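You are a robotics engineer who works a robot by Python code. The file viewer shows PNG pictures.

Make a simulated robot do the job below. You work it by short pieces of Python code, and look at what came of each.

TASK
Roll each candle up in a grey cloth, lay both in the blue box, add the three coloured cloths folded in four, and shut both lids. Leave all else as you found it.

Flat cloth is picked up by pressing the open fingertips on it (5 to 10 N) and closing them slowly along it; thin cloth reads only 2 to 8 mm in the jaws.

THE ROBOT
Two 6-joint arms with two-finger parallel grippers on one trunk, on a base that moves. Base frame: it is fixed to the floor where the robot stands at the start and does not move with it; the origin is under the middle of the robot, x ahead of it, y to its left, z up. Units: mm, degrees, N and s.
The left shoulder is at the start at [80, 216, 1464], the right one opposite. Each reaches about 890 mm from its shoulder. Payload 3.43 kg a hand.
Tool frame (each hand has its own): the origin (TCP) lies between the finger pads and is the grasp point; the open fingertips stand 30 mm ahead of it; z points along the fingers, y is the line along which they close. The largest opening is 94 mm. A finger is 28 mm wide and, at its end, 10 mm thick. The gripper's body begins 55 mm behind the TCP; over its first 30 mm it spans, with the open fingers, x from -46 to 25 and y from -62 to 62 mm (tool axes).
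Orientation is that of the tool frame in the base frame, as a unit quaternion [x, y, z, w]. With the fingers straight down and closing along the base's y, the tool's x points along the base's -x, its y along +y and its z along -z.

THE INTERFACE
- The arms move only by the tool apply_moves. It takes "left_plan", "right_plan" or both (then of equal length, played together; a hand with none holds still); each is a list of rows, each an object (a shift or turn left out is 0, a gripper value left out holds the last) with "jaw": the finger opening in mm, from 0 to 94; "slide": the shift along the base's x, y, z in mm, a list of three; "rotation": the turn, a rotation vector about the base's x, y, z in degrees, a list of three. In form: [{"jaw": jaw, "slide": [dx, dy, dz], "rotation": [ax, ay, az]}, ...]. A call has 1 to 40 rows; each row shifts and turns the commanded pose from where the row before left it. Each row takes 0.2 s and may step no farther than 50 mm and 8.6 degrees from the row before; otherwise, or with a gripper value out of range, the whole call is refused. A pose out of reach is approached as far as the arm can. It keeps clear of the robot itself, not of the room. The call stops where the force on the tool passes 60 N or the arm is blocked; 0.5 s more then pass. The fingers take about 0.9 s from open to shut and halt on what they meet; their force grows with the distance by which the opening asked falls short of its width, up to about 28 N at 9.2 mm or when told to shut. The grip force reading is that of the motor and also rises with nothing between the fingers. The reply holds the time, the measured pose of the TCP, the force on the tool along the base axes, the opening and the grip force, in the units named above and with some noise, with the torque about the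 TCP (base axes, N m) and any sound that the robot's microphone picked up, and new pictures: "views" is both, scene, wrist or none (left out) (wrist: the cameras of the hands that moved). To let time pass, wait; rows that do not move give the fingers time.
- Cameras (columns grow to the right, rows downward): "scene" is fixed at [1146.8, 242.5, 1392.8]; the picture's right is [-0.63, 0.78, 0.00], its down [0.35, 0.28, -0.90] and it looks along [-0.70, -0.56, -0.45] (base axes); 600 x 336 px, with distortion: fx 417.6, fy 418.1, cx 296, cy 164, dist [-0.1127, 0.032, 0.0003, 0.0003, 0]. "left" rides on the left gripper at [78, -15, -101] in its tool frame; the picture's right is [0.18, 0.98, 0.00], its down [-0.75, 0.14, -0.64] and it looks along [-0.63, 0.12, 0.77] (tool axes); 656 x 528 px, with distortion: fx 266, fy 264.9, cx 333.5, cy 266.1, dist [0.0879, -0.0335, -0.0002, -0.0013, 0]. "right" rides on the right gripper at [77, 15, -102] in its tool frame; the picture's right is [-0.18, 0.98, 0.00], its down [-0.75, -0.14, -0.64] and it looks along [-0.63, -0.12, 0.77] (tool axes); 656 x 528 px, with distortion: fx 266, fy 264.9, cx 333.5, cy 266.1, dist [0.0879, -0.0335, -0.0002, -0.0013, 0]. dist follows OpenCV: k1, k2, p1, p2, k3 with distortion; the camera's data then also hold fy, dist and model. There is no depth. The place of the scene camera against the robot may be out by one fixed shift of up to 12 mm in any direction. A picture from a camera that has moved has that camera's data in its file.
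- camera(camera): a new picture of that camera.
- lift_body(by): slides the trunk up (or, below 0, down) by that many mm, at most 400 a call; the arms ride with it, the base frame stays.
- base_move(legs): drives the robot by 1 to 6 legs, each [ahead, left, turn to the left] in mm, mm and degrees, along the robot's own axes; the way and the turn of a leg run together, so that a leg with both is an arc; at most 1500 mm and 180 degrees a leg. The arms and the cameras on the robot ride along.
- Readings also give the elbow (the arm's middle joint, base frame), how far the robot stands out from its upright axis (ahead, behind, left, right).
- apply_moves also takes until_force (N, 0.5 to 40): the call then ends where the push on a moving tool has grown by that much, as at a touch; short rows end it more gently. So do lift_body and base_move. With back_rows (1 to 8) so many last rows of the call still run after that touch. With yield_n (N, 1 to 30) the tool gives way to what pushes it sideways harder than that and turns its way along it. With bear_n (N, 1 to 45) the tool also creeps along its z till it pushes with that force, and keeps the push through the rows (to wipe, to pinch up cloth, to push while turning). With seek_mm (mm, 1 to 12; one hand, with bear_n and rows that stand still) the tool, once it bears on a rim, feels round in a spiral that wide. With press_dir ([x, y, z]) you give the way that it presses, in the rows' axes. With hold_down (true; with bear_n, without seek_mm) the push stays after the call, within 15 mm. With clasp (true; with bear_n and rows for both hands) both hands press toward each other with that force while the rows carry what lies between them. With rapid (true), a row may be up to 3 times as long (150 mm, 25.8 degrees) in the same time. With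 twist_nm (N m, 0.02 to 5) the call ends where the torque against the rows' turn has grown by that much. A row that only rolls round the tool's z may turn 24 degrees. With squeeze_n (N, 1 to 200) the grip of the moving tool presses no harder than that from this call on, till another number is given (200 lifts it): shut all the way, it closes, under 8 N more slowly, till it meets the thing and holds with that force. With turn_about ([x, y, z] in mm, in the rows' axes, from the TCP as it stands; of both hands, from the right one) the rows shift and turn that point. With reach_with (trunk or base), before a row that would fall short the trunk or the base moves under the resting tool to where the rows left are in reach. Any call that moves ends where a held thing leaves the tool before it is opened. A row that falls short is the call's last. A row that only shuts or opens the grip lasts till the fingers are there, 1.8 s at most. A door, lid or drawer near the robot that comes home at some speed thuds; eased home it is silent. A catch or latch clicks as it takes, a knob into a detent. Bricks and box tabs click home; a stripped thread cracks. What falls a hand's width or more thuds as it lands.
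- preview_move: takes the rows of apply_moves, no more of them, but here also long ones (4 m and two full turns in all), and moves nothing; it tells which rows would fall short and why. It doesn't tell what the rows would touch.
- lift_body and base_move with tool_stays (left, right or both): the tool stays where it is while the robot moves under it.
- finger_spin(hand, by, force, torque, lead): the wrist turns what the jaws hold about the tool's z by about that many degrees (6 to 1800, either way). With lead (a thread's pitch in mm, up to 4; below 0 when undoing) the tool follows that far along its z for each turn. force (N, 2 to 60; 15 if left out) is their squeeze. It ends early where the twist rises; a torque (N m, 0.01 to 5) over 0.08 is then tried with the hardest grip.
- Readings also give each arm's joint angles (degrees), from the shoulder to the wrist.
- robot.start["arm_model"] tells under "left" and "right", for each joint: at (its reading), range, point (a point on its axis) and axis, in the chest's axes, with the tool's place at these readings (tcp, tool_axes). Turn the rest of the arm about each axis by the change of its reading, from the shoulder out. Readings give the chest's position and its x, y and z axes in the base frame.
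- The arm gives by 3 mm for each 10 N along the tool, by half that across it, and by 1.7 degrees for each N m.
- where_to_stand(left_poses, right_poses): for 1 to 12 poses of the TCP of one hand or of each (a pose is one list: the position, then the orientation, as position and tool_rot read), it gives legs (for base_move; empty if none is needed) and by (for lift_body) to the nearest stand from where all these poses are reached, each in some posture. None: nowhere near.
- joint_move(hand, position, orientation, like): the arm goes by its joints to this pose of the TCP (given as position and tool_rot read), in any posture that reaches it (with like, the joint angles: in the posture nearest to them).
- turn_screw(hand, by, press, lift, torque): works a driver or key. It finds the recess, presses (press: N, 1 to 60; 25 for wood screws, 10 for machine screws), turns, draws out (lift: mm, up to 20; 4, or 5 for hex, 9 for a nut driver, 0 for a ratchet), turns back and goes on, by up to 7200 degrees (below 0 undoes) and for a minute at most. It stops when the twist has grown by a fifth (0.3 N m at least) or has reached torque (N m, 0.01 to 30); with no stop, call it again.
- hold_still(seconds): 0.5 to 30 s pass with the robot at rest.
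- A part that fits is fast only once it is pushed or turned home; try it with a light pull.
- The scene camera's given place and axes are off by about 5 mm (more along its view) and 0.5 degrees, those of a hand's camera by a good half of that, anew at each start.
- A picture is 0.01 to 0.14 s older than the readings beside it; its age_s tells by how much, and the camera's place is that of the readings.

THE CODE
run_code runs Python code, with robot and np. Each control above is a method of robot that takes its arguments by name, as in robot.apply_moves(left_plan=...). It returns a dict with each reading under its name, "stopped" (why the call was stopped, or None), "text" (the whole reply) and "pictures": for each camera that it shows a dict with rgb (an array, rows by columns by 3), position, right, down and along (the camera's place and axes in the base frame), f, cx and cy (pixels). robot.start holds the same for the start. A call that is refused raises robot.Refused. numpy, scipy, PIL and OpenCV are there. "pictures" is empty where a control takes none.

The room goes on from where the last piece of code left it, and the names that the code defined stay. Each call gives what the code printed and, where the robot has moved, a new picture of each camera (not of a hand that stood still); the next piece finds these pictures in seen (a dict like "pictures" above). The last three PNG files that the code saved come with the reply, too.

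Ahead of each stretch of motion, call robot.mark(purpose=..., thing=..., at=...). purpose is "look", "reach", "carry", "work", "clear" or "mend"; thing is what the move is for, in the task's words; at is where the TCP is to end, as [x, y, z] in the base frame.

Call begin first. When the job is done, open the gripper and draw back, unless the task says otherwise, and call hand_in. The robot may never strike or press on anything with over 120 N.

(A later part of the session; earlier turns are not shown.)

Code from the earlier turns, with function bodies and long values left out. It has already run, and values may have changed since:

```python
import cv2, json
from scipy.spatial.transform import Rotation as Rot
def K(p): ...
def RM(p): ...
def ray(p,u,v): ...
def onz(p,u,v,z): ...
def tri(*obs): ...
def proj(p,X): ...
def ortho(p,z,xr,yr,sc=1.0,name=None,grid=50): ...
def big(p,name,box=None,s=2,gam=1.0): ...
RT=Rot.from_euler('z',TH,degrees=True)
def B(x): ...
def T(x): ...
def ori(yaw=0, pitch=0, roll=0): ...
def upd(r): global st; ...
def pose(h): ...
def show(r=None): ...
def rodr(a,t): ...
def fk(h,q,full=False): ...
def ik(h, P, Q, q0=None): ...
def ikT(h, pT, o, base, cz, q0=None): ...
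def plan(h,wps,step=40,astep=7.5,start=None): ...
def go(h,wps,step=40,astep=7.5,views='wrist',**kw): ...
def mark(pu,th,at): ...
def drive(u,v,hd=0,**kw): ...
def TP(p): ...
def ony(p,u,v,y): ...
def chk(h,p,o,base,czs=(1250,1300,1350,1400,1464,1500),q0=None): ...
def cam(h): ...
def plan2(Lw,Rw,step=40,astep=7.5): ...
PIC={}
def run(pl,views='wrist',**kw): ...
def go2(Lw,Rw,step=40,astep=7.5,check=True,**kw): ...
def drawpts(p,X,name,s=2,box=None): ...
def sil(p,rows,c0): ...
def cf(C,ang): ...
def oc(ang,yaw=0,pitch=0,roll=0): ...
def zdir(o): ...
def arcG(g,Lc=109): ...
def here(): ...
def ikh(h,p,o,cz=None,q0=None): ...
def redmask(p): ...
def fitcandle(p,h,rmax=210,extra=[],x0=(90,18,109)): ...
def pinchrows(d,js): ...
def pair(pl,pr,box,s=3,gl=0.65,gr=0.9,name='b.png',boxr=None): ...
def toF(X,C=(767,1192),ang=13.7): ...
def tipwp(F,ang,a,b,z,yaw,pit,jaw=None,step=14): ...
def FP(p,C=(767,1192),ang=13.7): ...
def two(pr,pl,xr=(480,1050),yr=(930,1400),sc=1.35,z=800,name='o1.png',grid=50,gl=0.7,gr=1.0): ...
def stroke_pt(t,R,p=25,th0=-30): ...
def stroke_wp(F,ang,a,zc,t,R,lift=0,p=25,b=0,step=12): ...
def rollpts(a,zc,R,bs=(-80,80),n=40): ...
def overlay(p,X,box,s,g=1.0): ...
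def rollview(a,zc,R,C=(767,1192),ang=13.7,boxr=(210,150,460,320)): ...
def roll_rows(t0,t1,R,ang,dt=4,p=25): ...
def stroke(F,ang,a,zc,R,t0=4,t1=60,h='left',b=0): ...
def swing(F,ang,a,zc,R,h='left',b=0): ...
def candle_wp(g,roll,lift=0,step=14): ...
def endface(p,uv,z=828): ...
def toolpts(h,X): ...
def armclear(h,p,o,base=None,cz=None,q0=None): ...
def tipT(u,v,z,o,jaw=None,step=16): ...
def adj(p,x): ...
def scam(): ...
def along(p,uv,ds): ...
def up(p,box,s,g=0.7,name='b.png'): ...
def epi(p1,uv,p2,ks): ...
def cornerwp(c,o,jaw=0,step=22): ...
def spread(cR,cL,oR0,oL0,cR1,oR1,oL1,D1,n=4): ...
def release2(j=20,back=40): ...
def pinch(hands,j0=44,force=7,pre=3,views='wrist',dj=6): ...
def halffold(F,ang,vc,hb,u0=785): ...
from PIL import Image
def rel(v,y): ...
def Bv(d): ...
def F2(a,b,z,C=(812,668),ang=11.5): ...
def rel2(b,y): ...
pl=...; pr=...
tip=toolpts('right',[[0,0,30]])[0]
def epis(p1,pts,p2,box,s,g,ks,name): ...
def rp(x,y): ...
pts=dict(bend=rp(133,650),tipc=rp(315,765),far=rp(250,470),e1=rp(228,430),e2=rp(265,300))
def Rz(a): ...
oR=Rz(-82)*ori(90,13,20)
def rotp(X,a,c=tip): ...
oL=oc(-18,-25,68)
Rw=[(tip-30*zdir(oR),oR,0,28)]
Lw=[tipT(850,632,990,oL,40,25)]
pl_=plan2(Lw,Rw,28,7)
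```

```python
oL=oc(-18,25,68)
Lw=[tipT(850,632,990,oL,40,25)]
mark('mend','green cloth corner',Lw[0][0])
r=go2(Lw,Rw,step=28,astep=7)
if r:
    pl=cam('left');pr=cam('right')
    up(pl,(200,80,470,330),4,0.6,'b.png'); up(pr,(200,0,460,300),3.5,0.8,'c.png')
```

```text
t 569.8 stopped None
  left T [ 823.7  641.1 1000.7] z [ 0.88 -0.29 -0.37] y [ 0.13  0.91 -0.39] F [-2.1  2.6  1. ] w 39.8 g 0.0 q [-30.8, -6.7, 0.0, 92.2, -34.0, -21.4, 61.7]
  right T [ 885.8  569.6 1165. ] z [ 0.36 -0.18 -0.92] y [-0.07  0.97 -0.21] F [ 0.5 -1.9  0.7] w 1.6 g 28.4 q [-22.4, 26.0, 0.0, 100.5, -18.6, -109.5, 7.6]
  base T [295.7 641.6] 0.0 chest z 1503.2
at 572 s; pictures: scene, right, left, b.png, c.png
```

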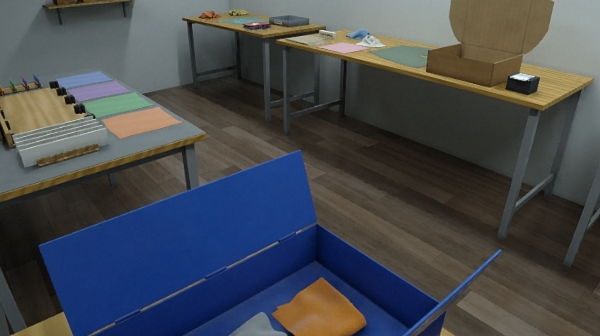

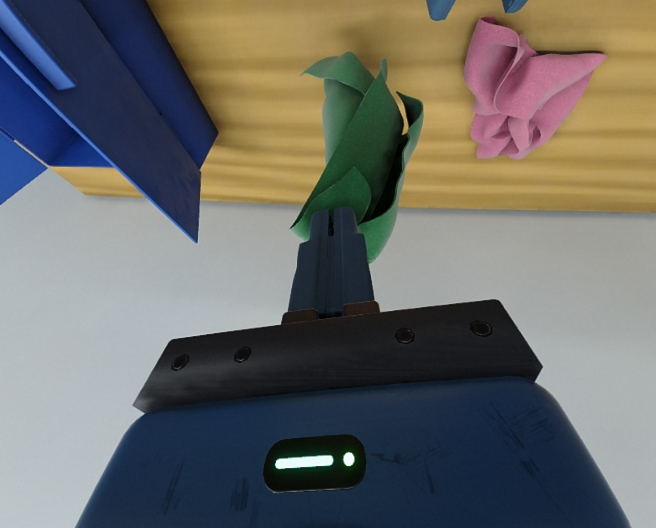

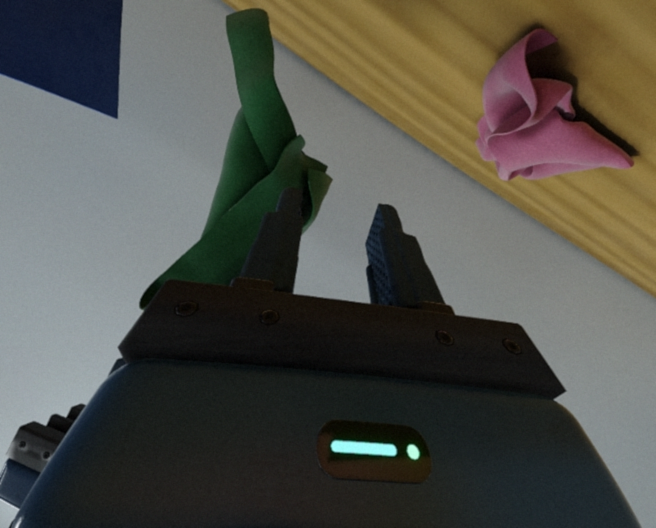

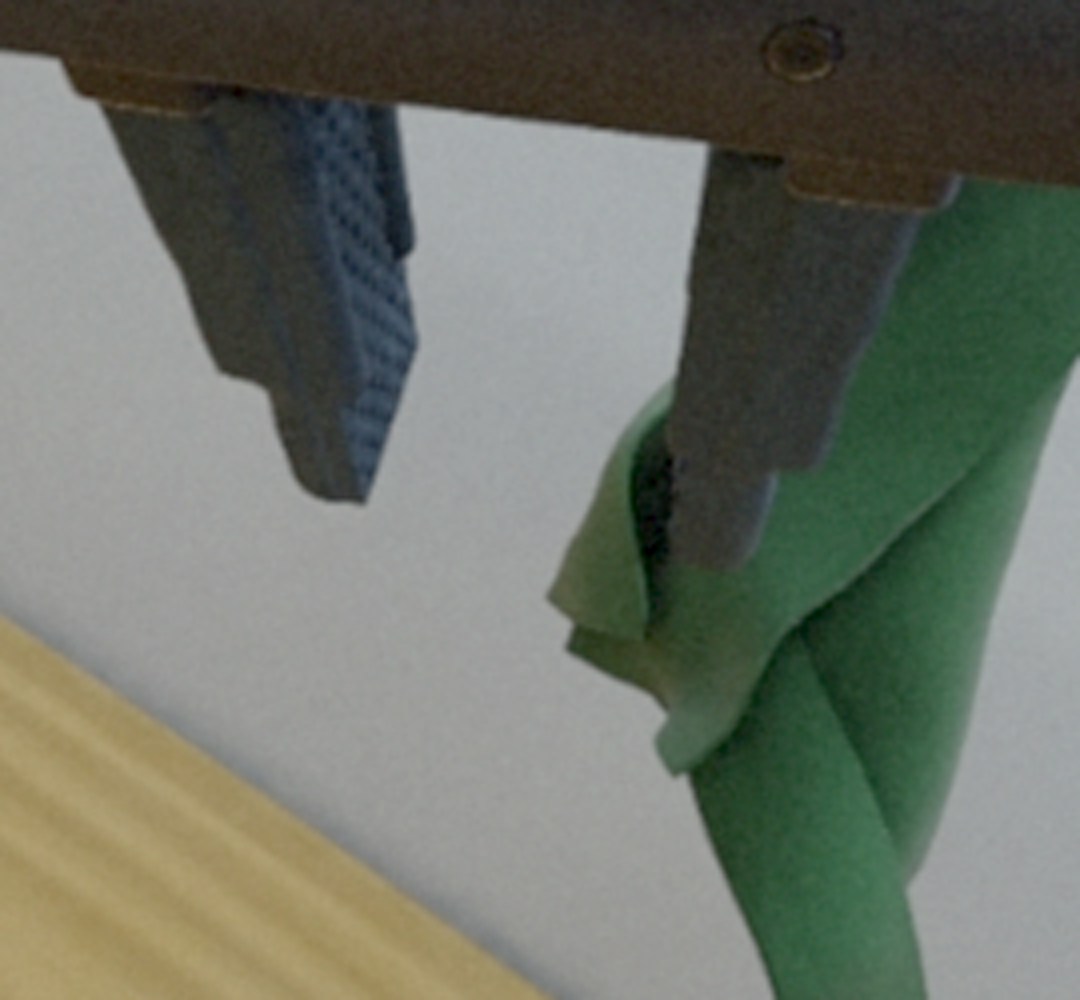

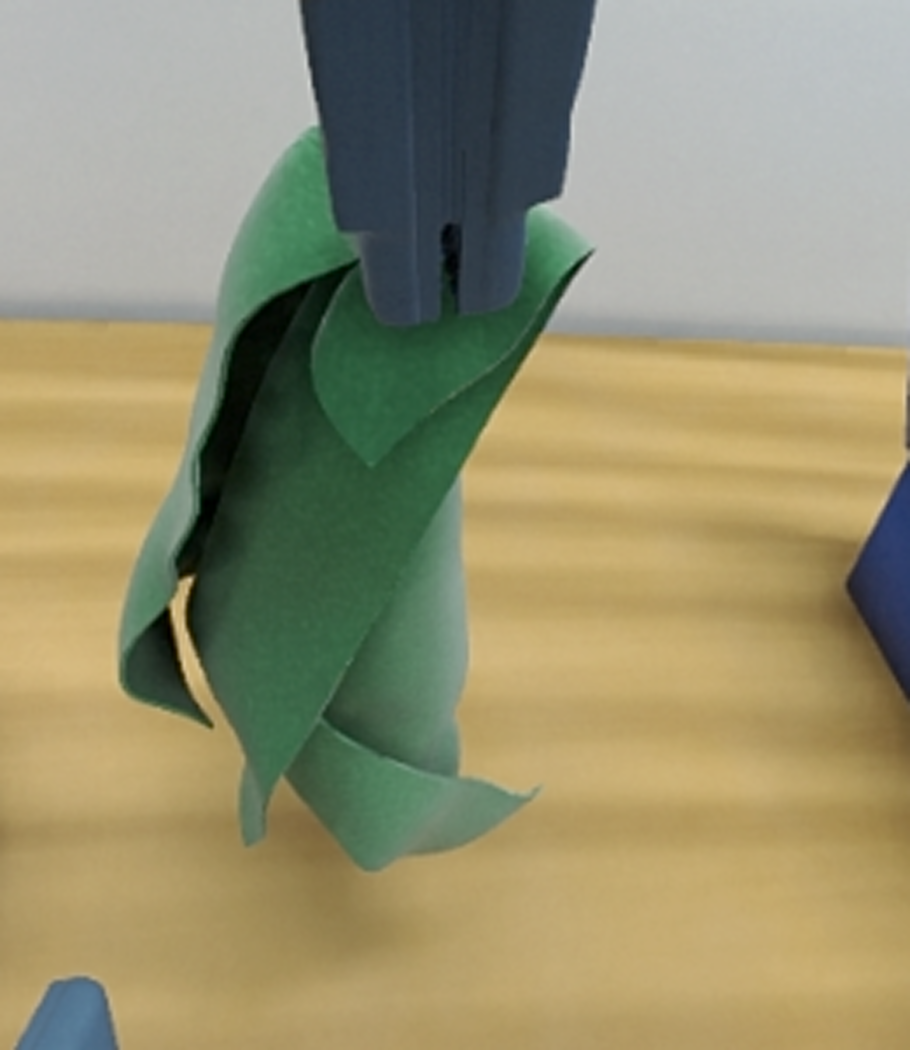

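```python
Pc={}
for nm,a,b in [('L0',(308.75,170),(398.9,91.8)),('bend',(310.75,217),(424.6,105.2)),('H0',(300.75,135.75),(388,58)),('side',(332.5,180.2),(410.4,125.2))]:
    Pc[nm],e=tri((pl,*a),(pr,*b));print(nm,Pc[nm],e)
n=np.cross(Pc['bend']-Pc['L0'],Pc['side']-Pc['L0']);print(n/np.linalg.norm(n))
P,Q=pose('left');Rm=(RT.inv()*Q).as_matrix()
for nm in Pc: print(nm,((Pc[nm]-T(P))@Rm).round())
# inner wall silhouette seen from right cam
for uv in [(460-187/3.5,300-600/3.5),(460-210/3.5,300-680/3.5),(460-240/3.5,300-750/3.5)]:
    o,d=ray(pr,*uv);print([((o+d*k-T(P))@Rm).round().tolist() for k in (270,290,310)])
```

```text
L0 [919.8 594.1 970.4] [1.7, 1.7]
bend [ 914.4  614.8 1000.1] [1.9, 1.9]
H0 [900.7 581.9 955.3] [2.1, 2.1]
side [955.2 609.8 964.6] [1.0, 1.0]
[-0.40925189  0.71196637 -0.57062842]
L0 [ -4. -18. 110.]
bend [-33. -12.  88.]
H0 [ 21. -26. 102.]
side [-20.   3. 138.]
[[-43.0, -22.0, 101.0], [-34.0, -13.0, 117.0], [-26.0, -4.0, 133.0]]
[[-26.0, -27.0, 95.0], [-17.0, -18.0, 110.0], [-7.0, -10.0, 125.0]]
[[-13.0, -33.0, 89.0], [-2.0, -25.0, 104.0], [8.0, -17.0, 119.0]]
at 572 s; pictures: none, as the robot has not moved
```

```python
P0=T(P);RmL=Rm.copy()
def tl(x,y,z): return P0+RmL@np.array([x,y,z],float)
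mark('mend','green cloth corner',tl(-30,1.5,82))
r=go2([(tl(-26,2,20),None,40,20),(tl(-30,2,48),None,40,14)],None)
pl=cam('left');pr=cam('right')
up(pl,(230,100,430,300),5,0.55,'b.png'); up(pr,(340,0,520,200),5,0.8,'c.png')
```

```text
t 573.4 stopped None
  left T [ 880.1  638.7 1006.6] z [ 0.88 -0.29 -0.37] y [ 0.13  0.91 -0.39] F [-3.1  1.   0.3] w 39.8 g 0.1 q [-26.5, 1.2, 0.0, 85.0, -23.6, -19.9, 50.2]
  right T [ 886.2  569.4 1164.9] z [ 0.36 -0.18 -0.92] y [-0.07  0.97 -0.21] F [ 0.5 -1.3  1.2] w 1.6 g 28.0 q [-22.4, 26.1, 0.0, 100.5, -18.6, -109.5, 7.6]
  base T [295.7 641.6] 0.0 chest z 1503.2
at 574 s; pictures: scene, left, b.png, c.png
```

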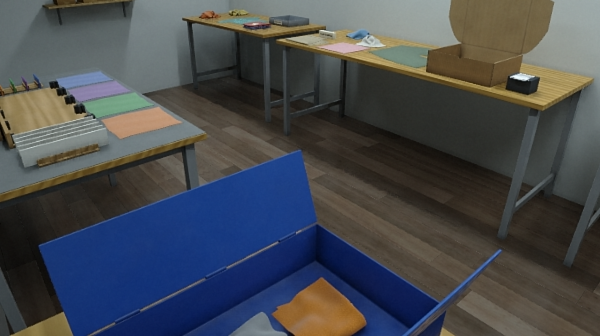

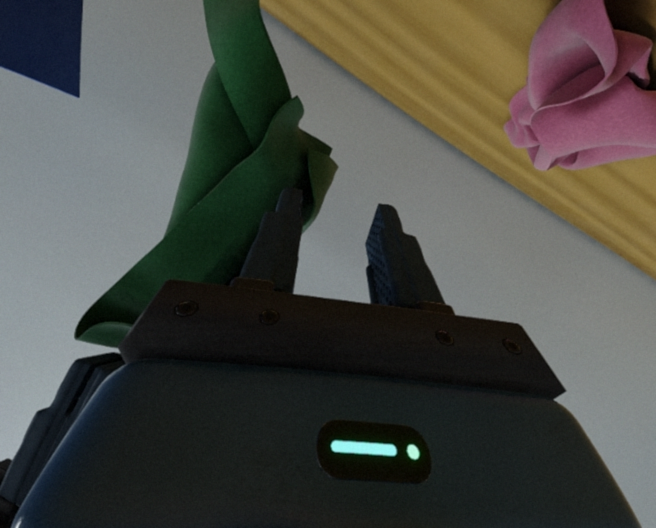

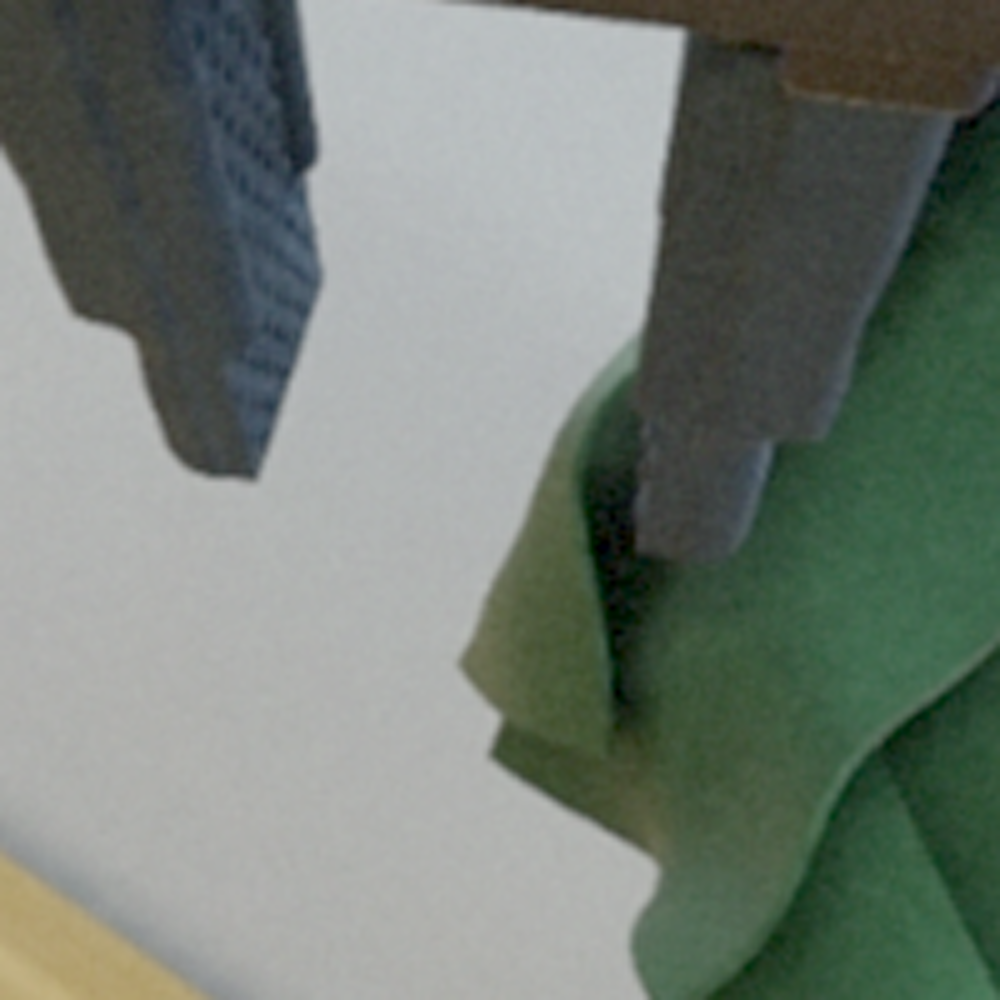

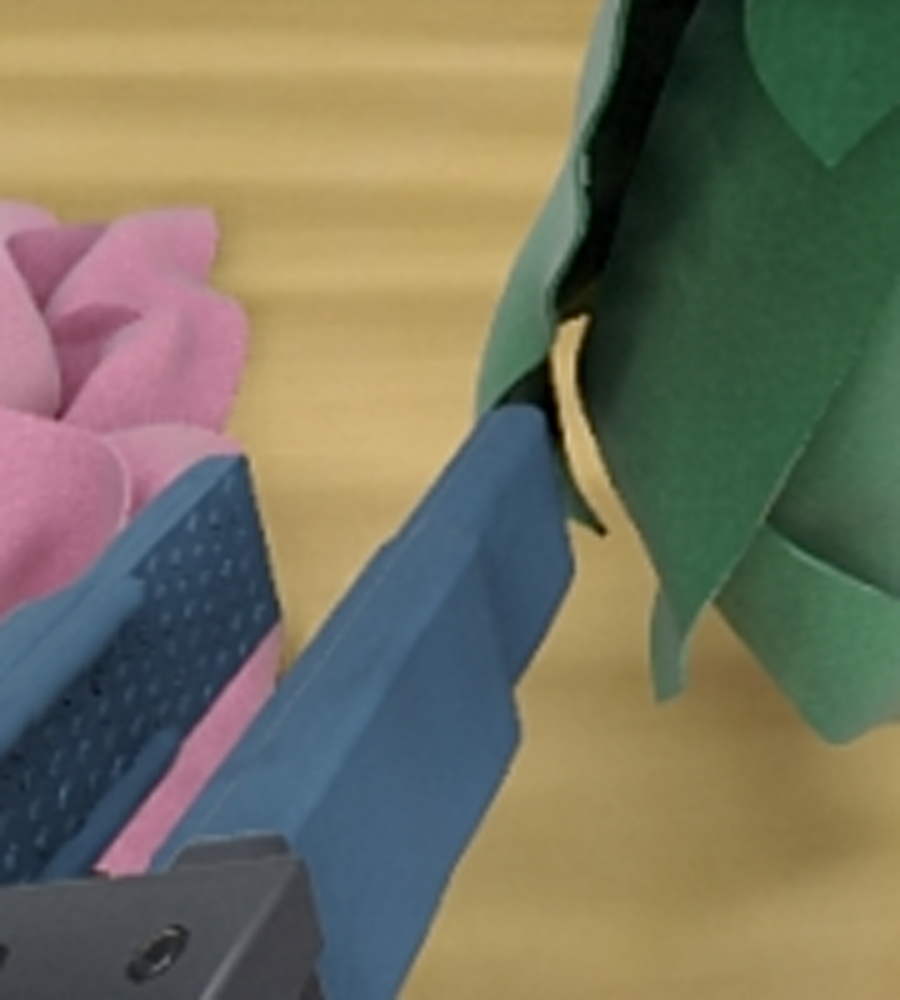

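```python
r=go2([(tl(-23,-1,60),None,40,10),(tl(-21,-1,88),None,40,10)],None)
pl=cam('left');pr=cam('right')
up(pl,(230,100,430,300),5,0.55,'b.png'); up(pr,(340,0,520,200),5,0.8,'c.png')
```

```text
t 575.0 stopped None
  left T [911.  620.3 986.6] z [ 0.88 -0.29 -0.37] y [ 0.13  0.91 -0.39] F [-1.9  1.8  1.6] w 39.8 g 0.1 q [-26.9, 7.9, 0.0, 73.1, -32.2, -15.5, 59.3]
  right T [ 886.1  569.4 1164.9] z [ 0.36 -0.18 -0.92] y [-0.07  0.97 -0.21] F [ 0.6 -1.4  1.4] w 1.6 g 28.0 q [-22.4, 26.1, 0.0, 100.5, -18.6, -109.5, 7.6]
  base T [295.7 641.6] 0.0 chest z 1503.2
at 577 s; pictures: scene, left, b.png, c.png
```

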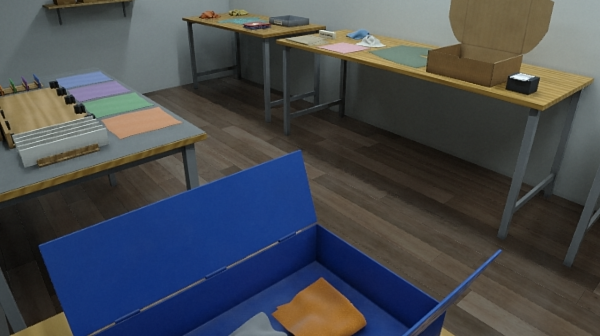

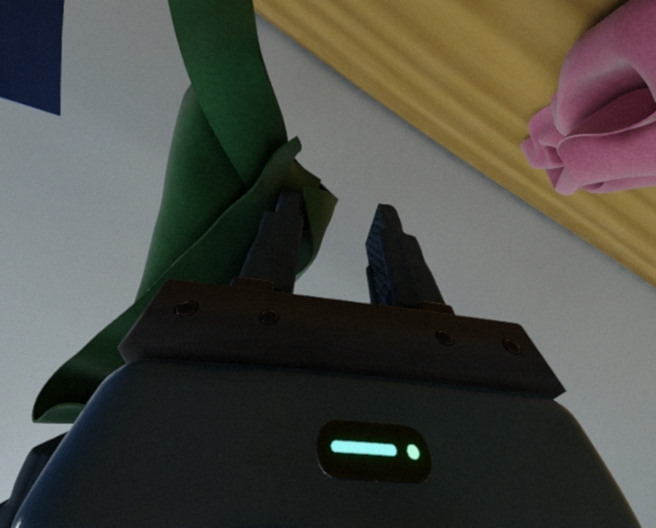

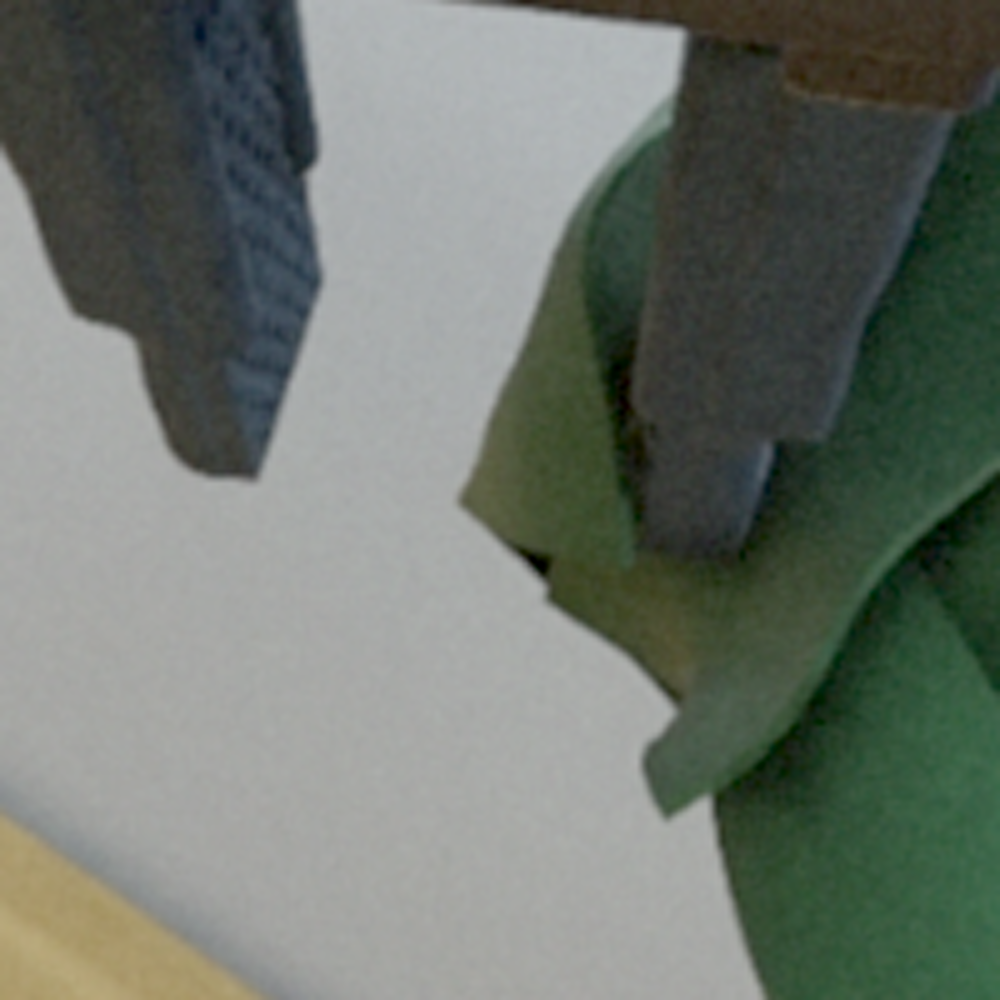

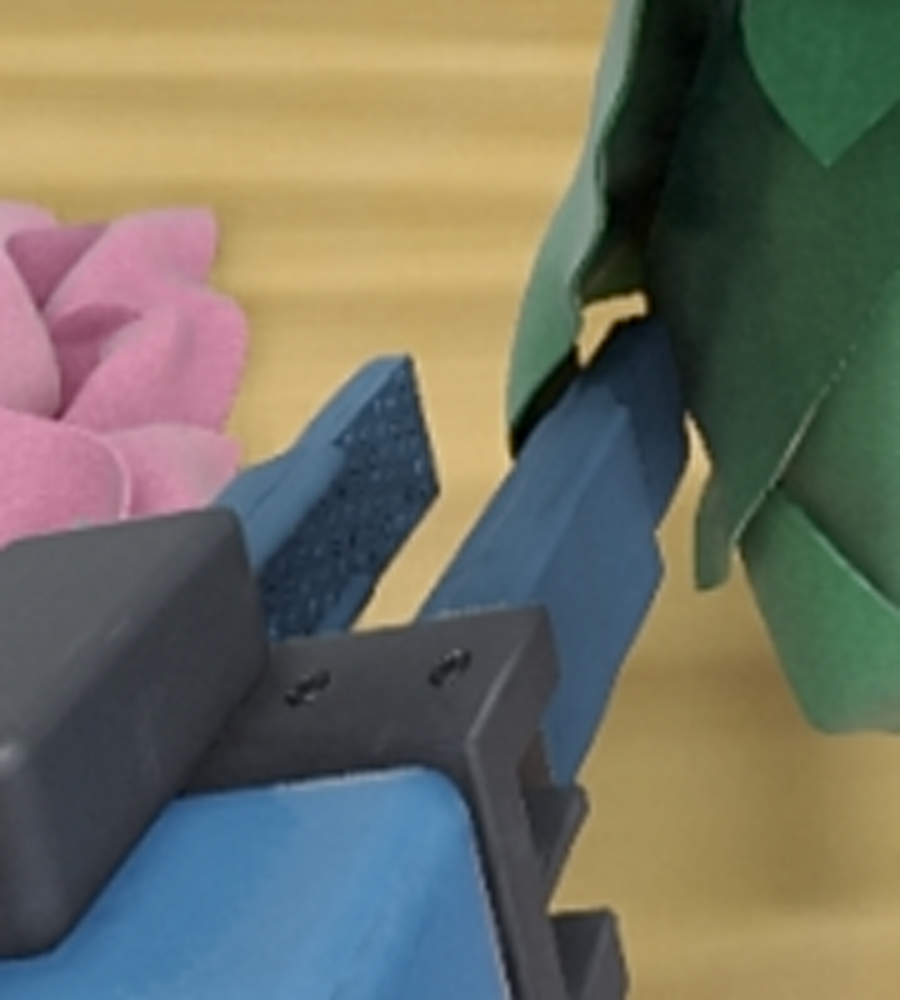

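```python
P,Q=pose('left');Rm=(RT.inv()*Q).as_matrix()
for nm,a,b in [('bend',(312.5,249.5),(416.9,109.5)),('side',(430-460/5-.5,300-497/5-.5),(520-580/5-.5,200-350/5-.5)),('H0',(430-668/5-.5,300-818/5-.5),(520-705/5-.5,200-588/5-.5))]:
    X,e=tri((pl,*a),(pr,*b));print(nm,X,e,((X-T(P))@Rm).round())
o,d=ray(pl,430-632/5-.5,300-565/5-.5)
for k in range(140,180,8): print(((o+d*k-T(P))@Rm).round())
```

```text
bend [922.6 610.6 992.6] [1.3, 1.3] [ -7. -10.  11.]
side [960.5 604.8 963.9] [0.3, 0.3] [ 1.  1. 57.]
H0 [921.8 575.6 950.6] [0.8, 0.8] [ 39. -25.  36.]
[ 19. -20.  27.]
[ 16. -20.  34.]
[ 13. -20.  41.]
[ 10. -21.  49.]
[  6. -21.  56.]
at 577 s; pictures: none, as the robot has not moved
```

```python
r=go2([(tl(-19,-4,92),None,28),(tl(-18,-7,95),None,14),(tl(-18,-7,95),None,0),(tl(-18,-7,95),None,0)],None)
pl=cam('left');pr=cam('right')
up(pl,(230,100,430,300),5,0.55,'b.png'); up(pr,(340,0,520,200),5,0.8,'c.png')
```

```text
t 578.2 stopped None
  left T [913.9 612.8 983.1] z [ 0.88 -0.29 -0.37] y [ 0.13  0.91 -0.39] F [-1.4  1.8  1.3] w 6.1 g 27.8 q [-27.7, 9.2, 0.0, 70.8, -36.1, -15.1, 63.6]
  right T [ 885.9  569.6 1165.1] z [ 0.36 -0.18 -0.92] y [-0.07  0.97 -0.21] F [ 0.5 -1.5  1.6] w 1.6 g 28.0 q [-22.4, 26.1, 0.0, 100.5, -18.6, -109.5, 7.6]
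  base T [295.7 641.6] 0.0 chest z 1503.2
at 579 s; pictures: scene, left, b.png, c.png
```

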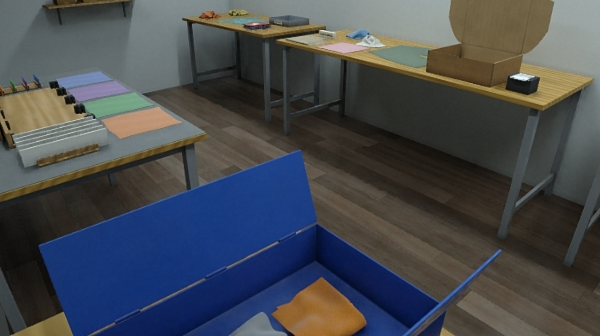

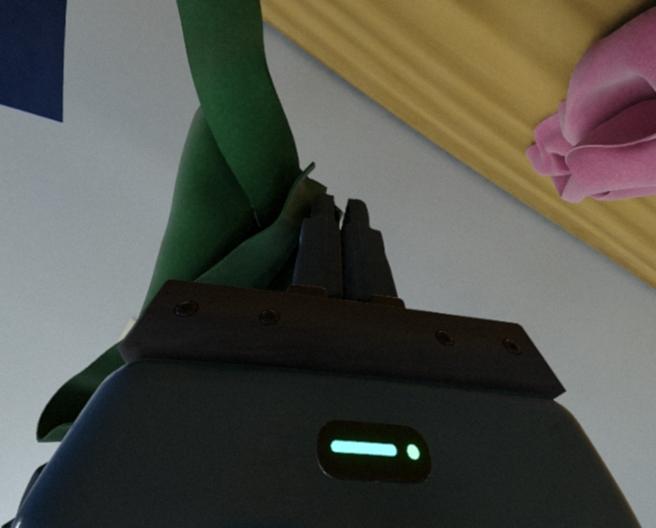

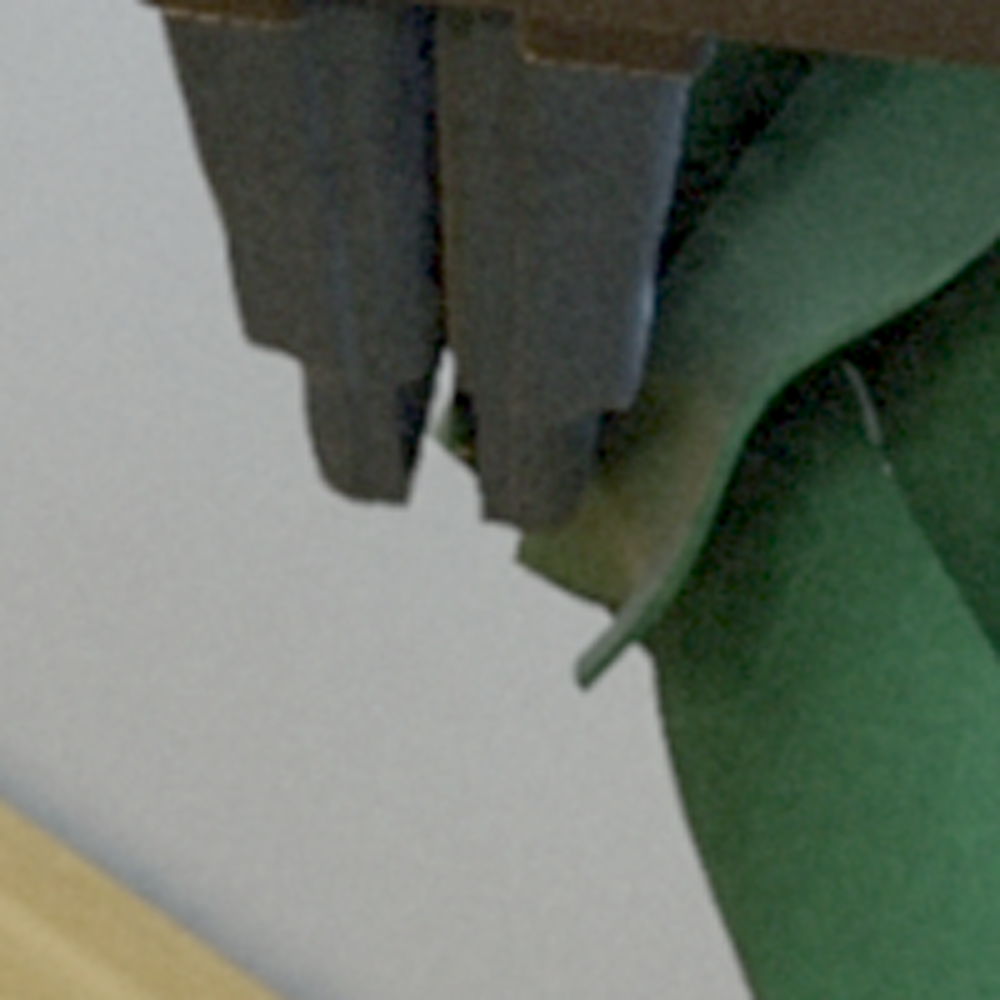

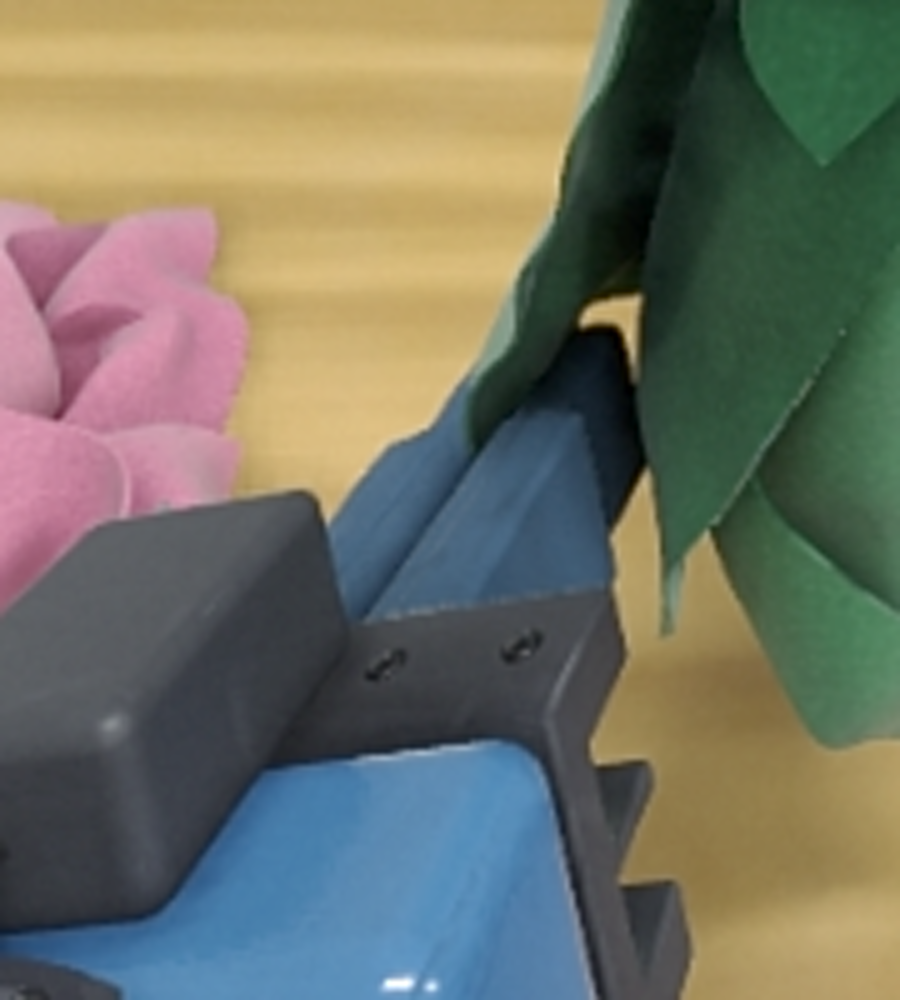

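```python
cR=toolpts('right',[[-14,0,30]])[0];cL=toolpts('left',[[-14,0,30]])[0];print(cR,cL,np.linalg.norm(cR-cL))
Lw,Rw=spread(cR,cL,pose('right')[1],pose('left')[1],[860,560,1075],ori(90,8,15),ori(-90,8,-10),178)
for a,b in zip(Lw,Rw): print(a[0].round(),zdir(a[1]).round(2),b[0].round(),zdir(b[1]).round(2))
pl_=plan2(Lw,Rw,25,7);print(robot.preview_move(**pl_)['text'][:500],len(pl_['left_plan']))
```

```text
[ 909.6911192   566.22752681 1142.3224126 ] [946.72766599 608.30537732 983.64576056] 168.28705001401582
[ 906.  665. 1002.] [ 0.72 -0.43 -0.54] [ 881.  560. 1157.] [ 0.37 -0.04 -0.93]
[ 893.  714. 1033.] [ 0.51 -0.46 -0.72] [ 873.  551. 1143.] [ 0.33  0.08 -0.94]
[ 875.  746. 1072.] [ 0.31 -0.37 -0.88] [ 865.  544. 1123.] [ 0.25  0.19 -0.95]
[ 856.  757. 1102.] [ 0.14 -0.17 -0.98] [ 856.  539. 1100.] [ 0.14  0.26 -0.96]
every row is in reach 16
at 579 s; pictures: scene
```

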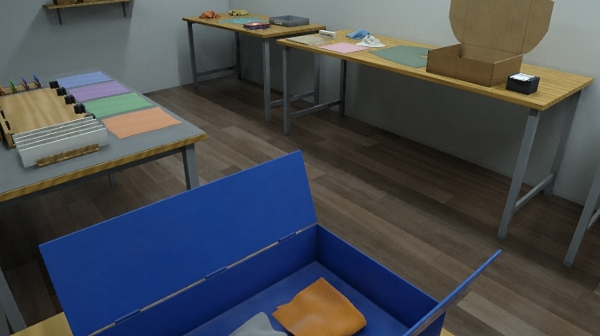

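```python
mark('mend','green cloth',Rw[-1][0])
r=run(pl_,views='both')
pair(cam('left'),cam('right'),(150,0,520,330),2.2)
```

```text
t 582.3 stopped None
  left T [ 856.   756.9 1102.1] z [ 0.13 -0.17 -0.98] y [0.99 0.03 0.13] F [ 0.4 -0.9  0.8] w 6.1 g 27.4 q [-8.2, 20.4, 0.0, 99.4, 9.4, -110.3, -76.9]
  right T [ 856.   538.1 1100.7] z [ 0.14  0.26 -0.96] y [-0.99  0.04 -0.13] F [ 0.9 -0.7  0.3] w 1.6 g 27.8 q [-7.5, 19.8, 0.0, 99.3, 14.4, -108.4, -75.0]
  base T [295.7 641.6] 0.0 chest z 1503.2
at 585 s; pictures: scene, right, left, b.png
```

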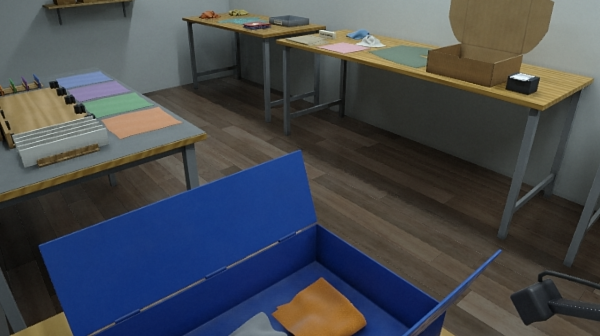

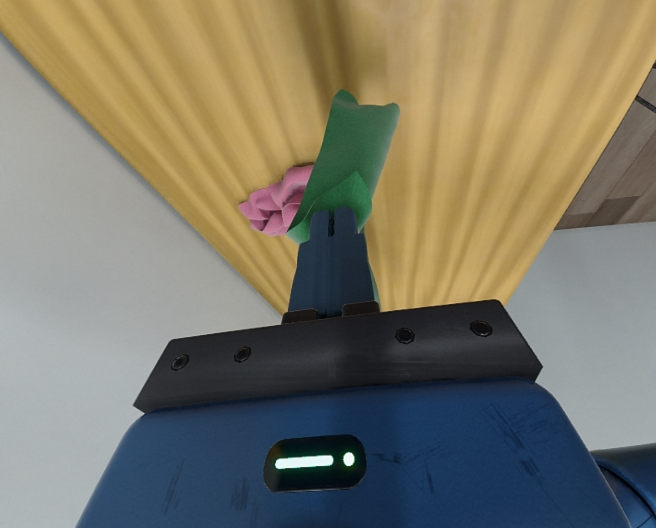

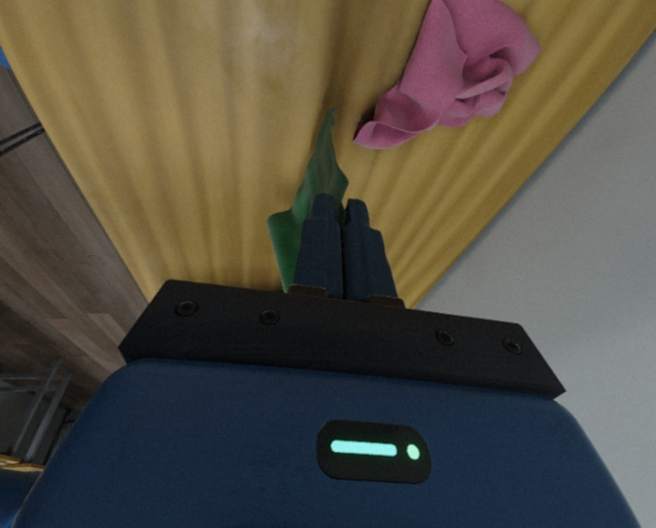

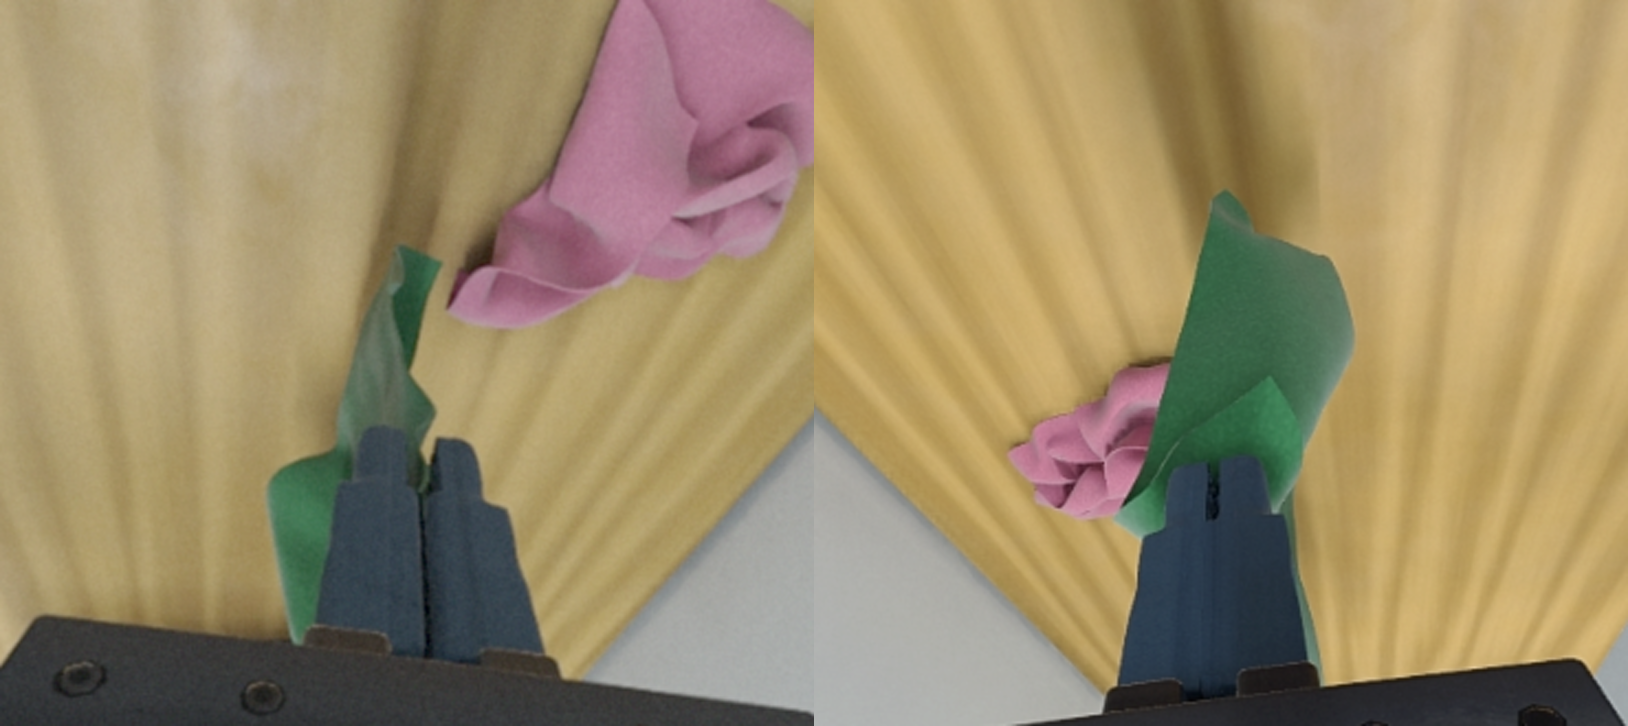

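```python
def layp(path,vR,D):
    Lw=[cornerwp([u,vR+dv+D,z],ori(-90,p,-8)) for u,dv,z,p in path];Rw=[cornerwp([u,vR+dv,z],ori(90,p,12)) for u,dv,z,p in path];return Lw,Rw
Lw,Rw=layp([(866,0,1062,8),(835,4,1025,10),(780,14,975,13),(730,24,930,16)],552,188)
mark('mend','green cloth',Rw[-1][0])
r=go2(Lw,Rw,step=22)
pair(PIC['left'],PIC['right'],(120,40,540,330),1.9)
```

```text
t 589.6 stopped None
  left T [721.6 781.6 956.6] z [ 0.28 -0.13 -0.95] y [0.96 0.04 0.28] F [-0.7 -0.4  0.5] w 6.1 g 27.5 q [-9.7, -10.5, 0.0, 109.2, 4.9, -81.1, -79.4]
  right T [721.8 556.7 954.8] z [ 0.28  0.2  -0.94] y [-0.96  0.06 -0.27] F [ 1.4 -1.7  0.8] w 1.6 g 28.1 q [-17.2, -8.9, 0.0, 107.0, 6.4, -79.1, -71.1]
  base T [295.7 641.6] 0.0 chest z 1503.2
at 591 s; pictures: scene, right, left, b.png
```

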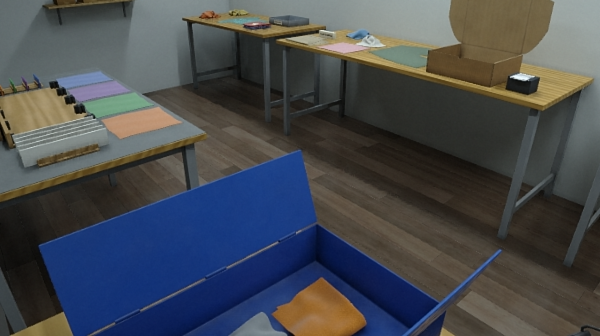

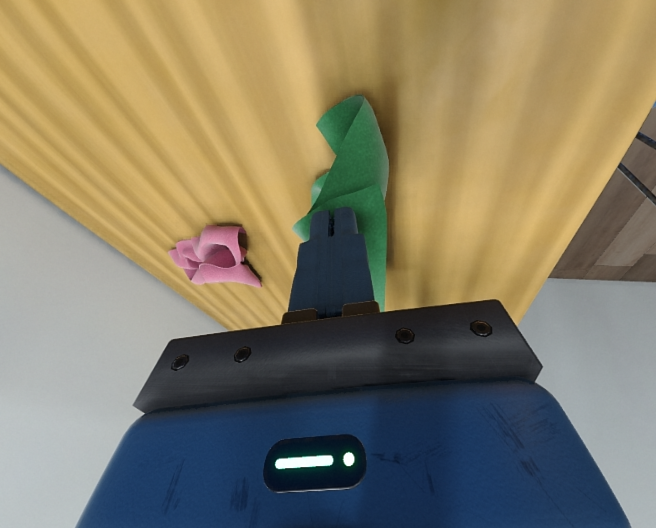

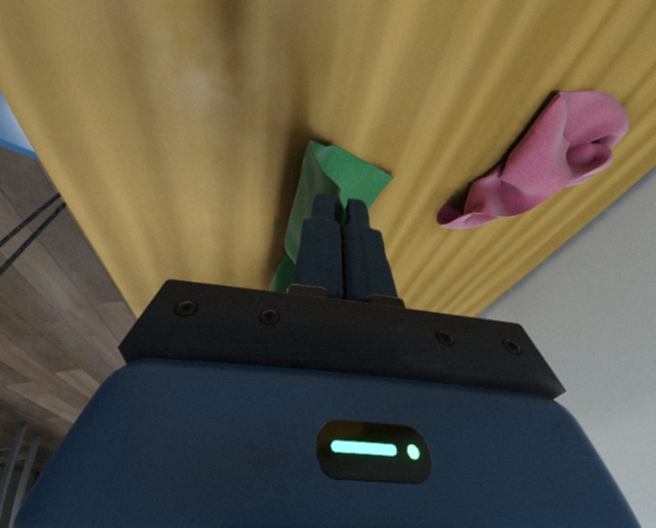

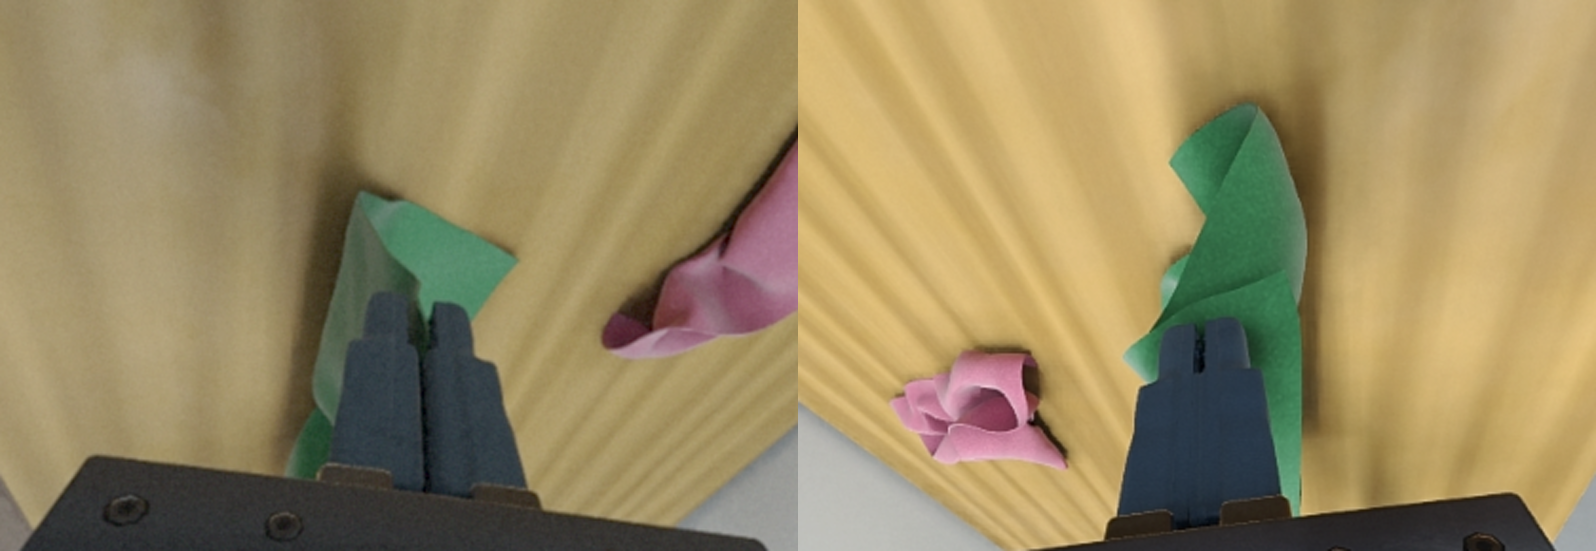

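```python
Lw,Rw=layp([(675,34,880,20),(625,42,836,25),(600,44,818,28)],552,188)
mark('mend','green cloth',Rw[-1][0])
r=go2(Lw,Rw,step=20)
pair(PIC['left'],PIC['right'],(60,40,600,330),1.6)
two(PIC['right'],PIC['left'],(560,900),(500,860),2,803,grid=50)
```

```text
t 594.8 stopped None
  left T [586.  801.7 843. ] z [ 0.47 -0.12 -0.88] y [0.88 0.07 0.46] F [-1.1  0.2  1.2] w 6.0 g 28.1 q [-15.5, -32.4, 0.0, 100.1, -0.8, -39.0, -72.0]
  right T [585.  576.6 841.7] z [ 0.47  0.19 -0.86] y [-0.88  0.09 -0.46] F [ 0.3 -0.4  0.9] w 1.6 g 28.0 q [-45.4, -26.4, 0.0, 96.4, -17.3, -43.2, -31.8]
  base T [295.7 641.6] 0.0 chest z 1503.2
at 596 s; pictures: scene, right, left, b.png, o1.png
```

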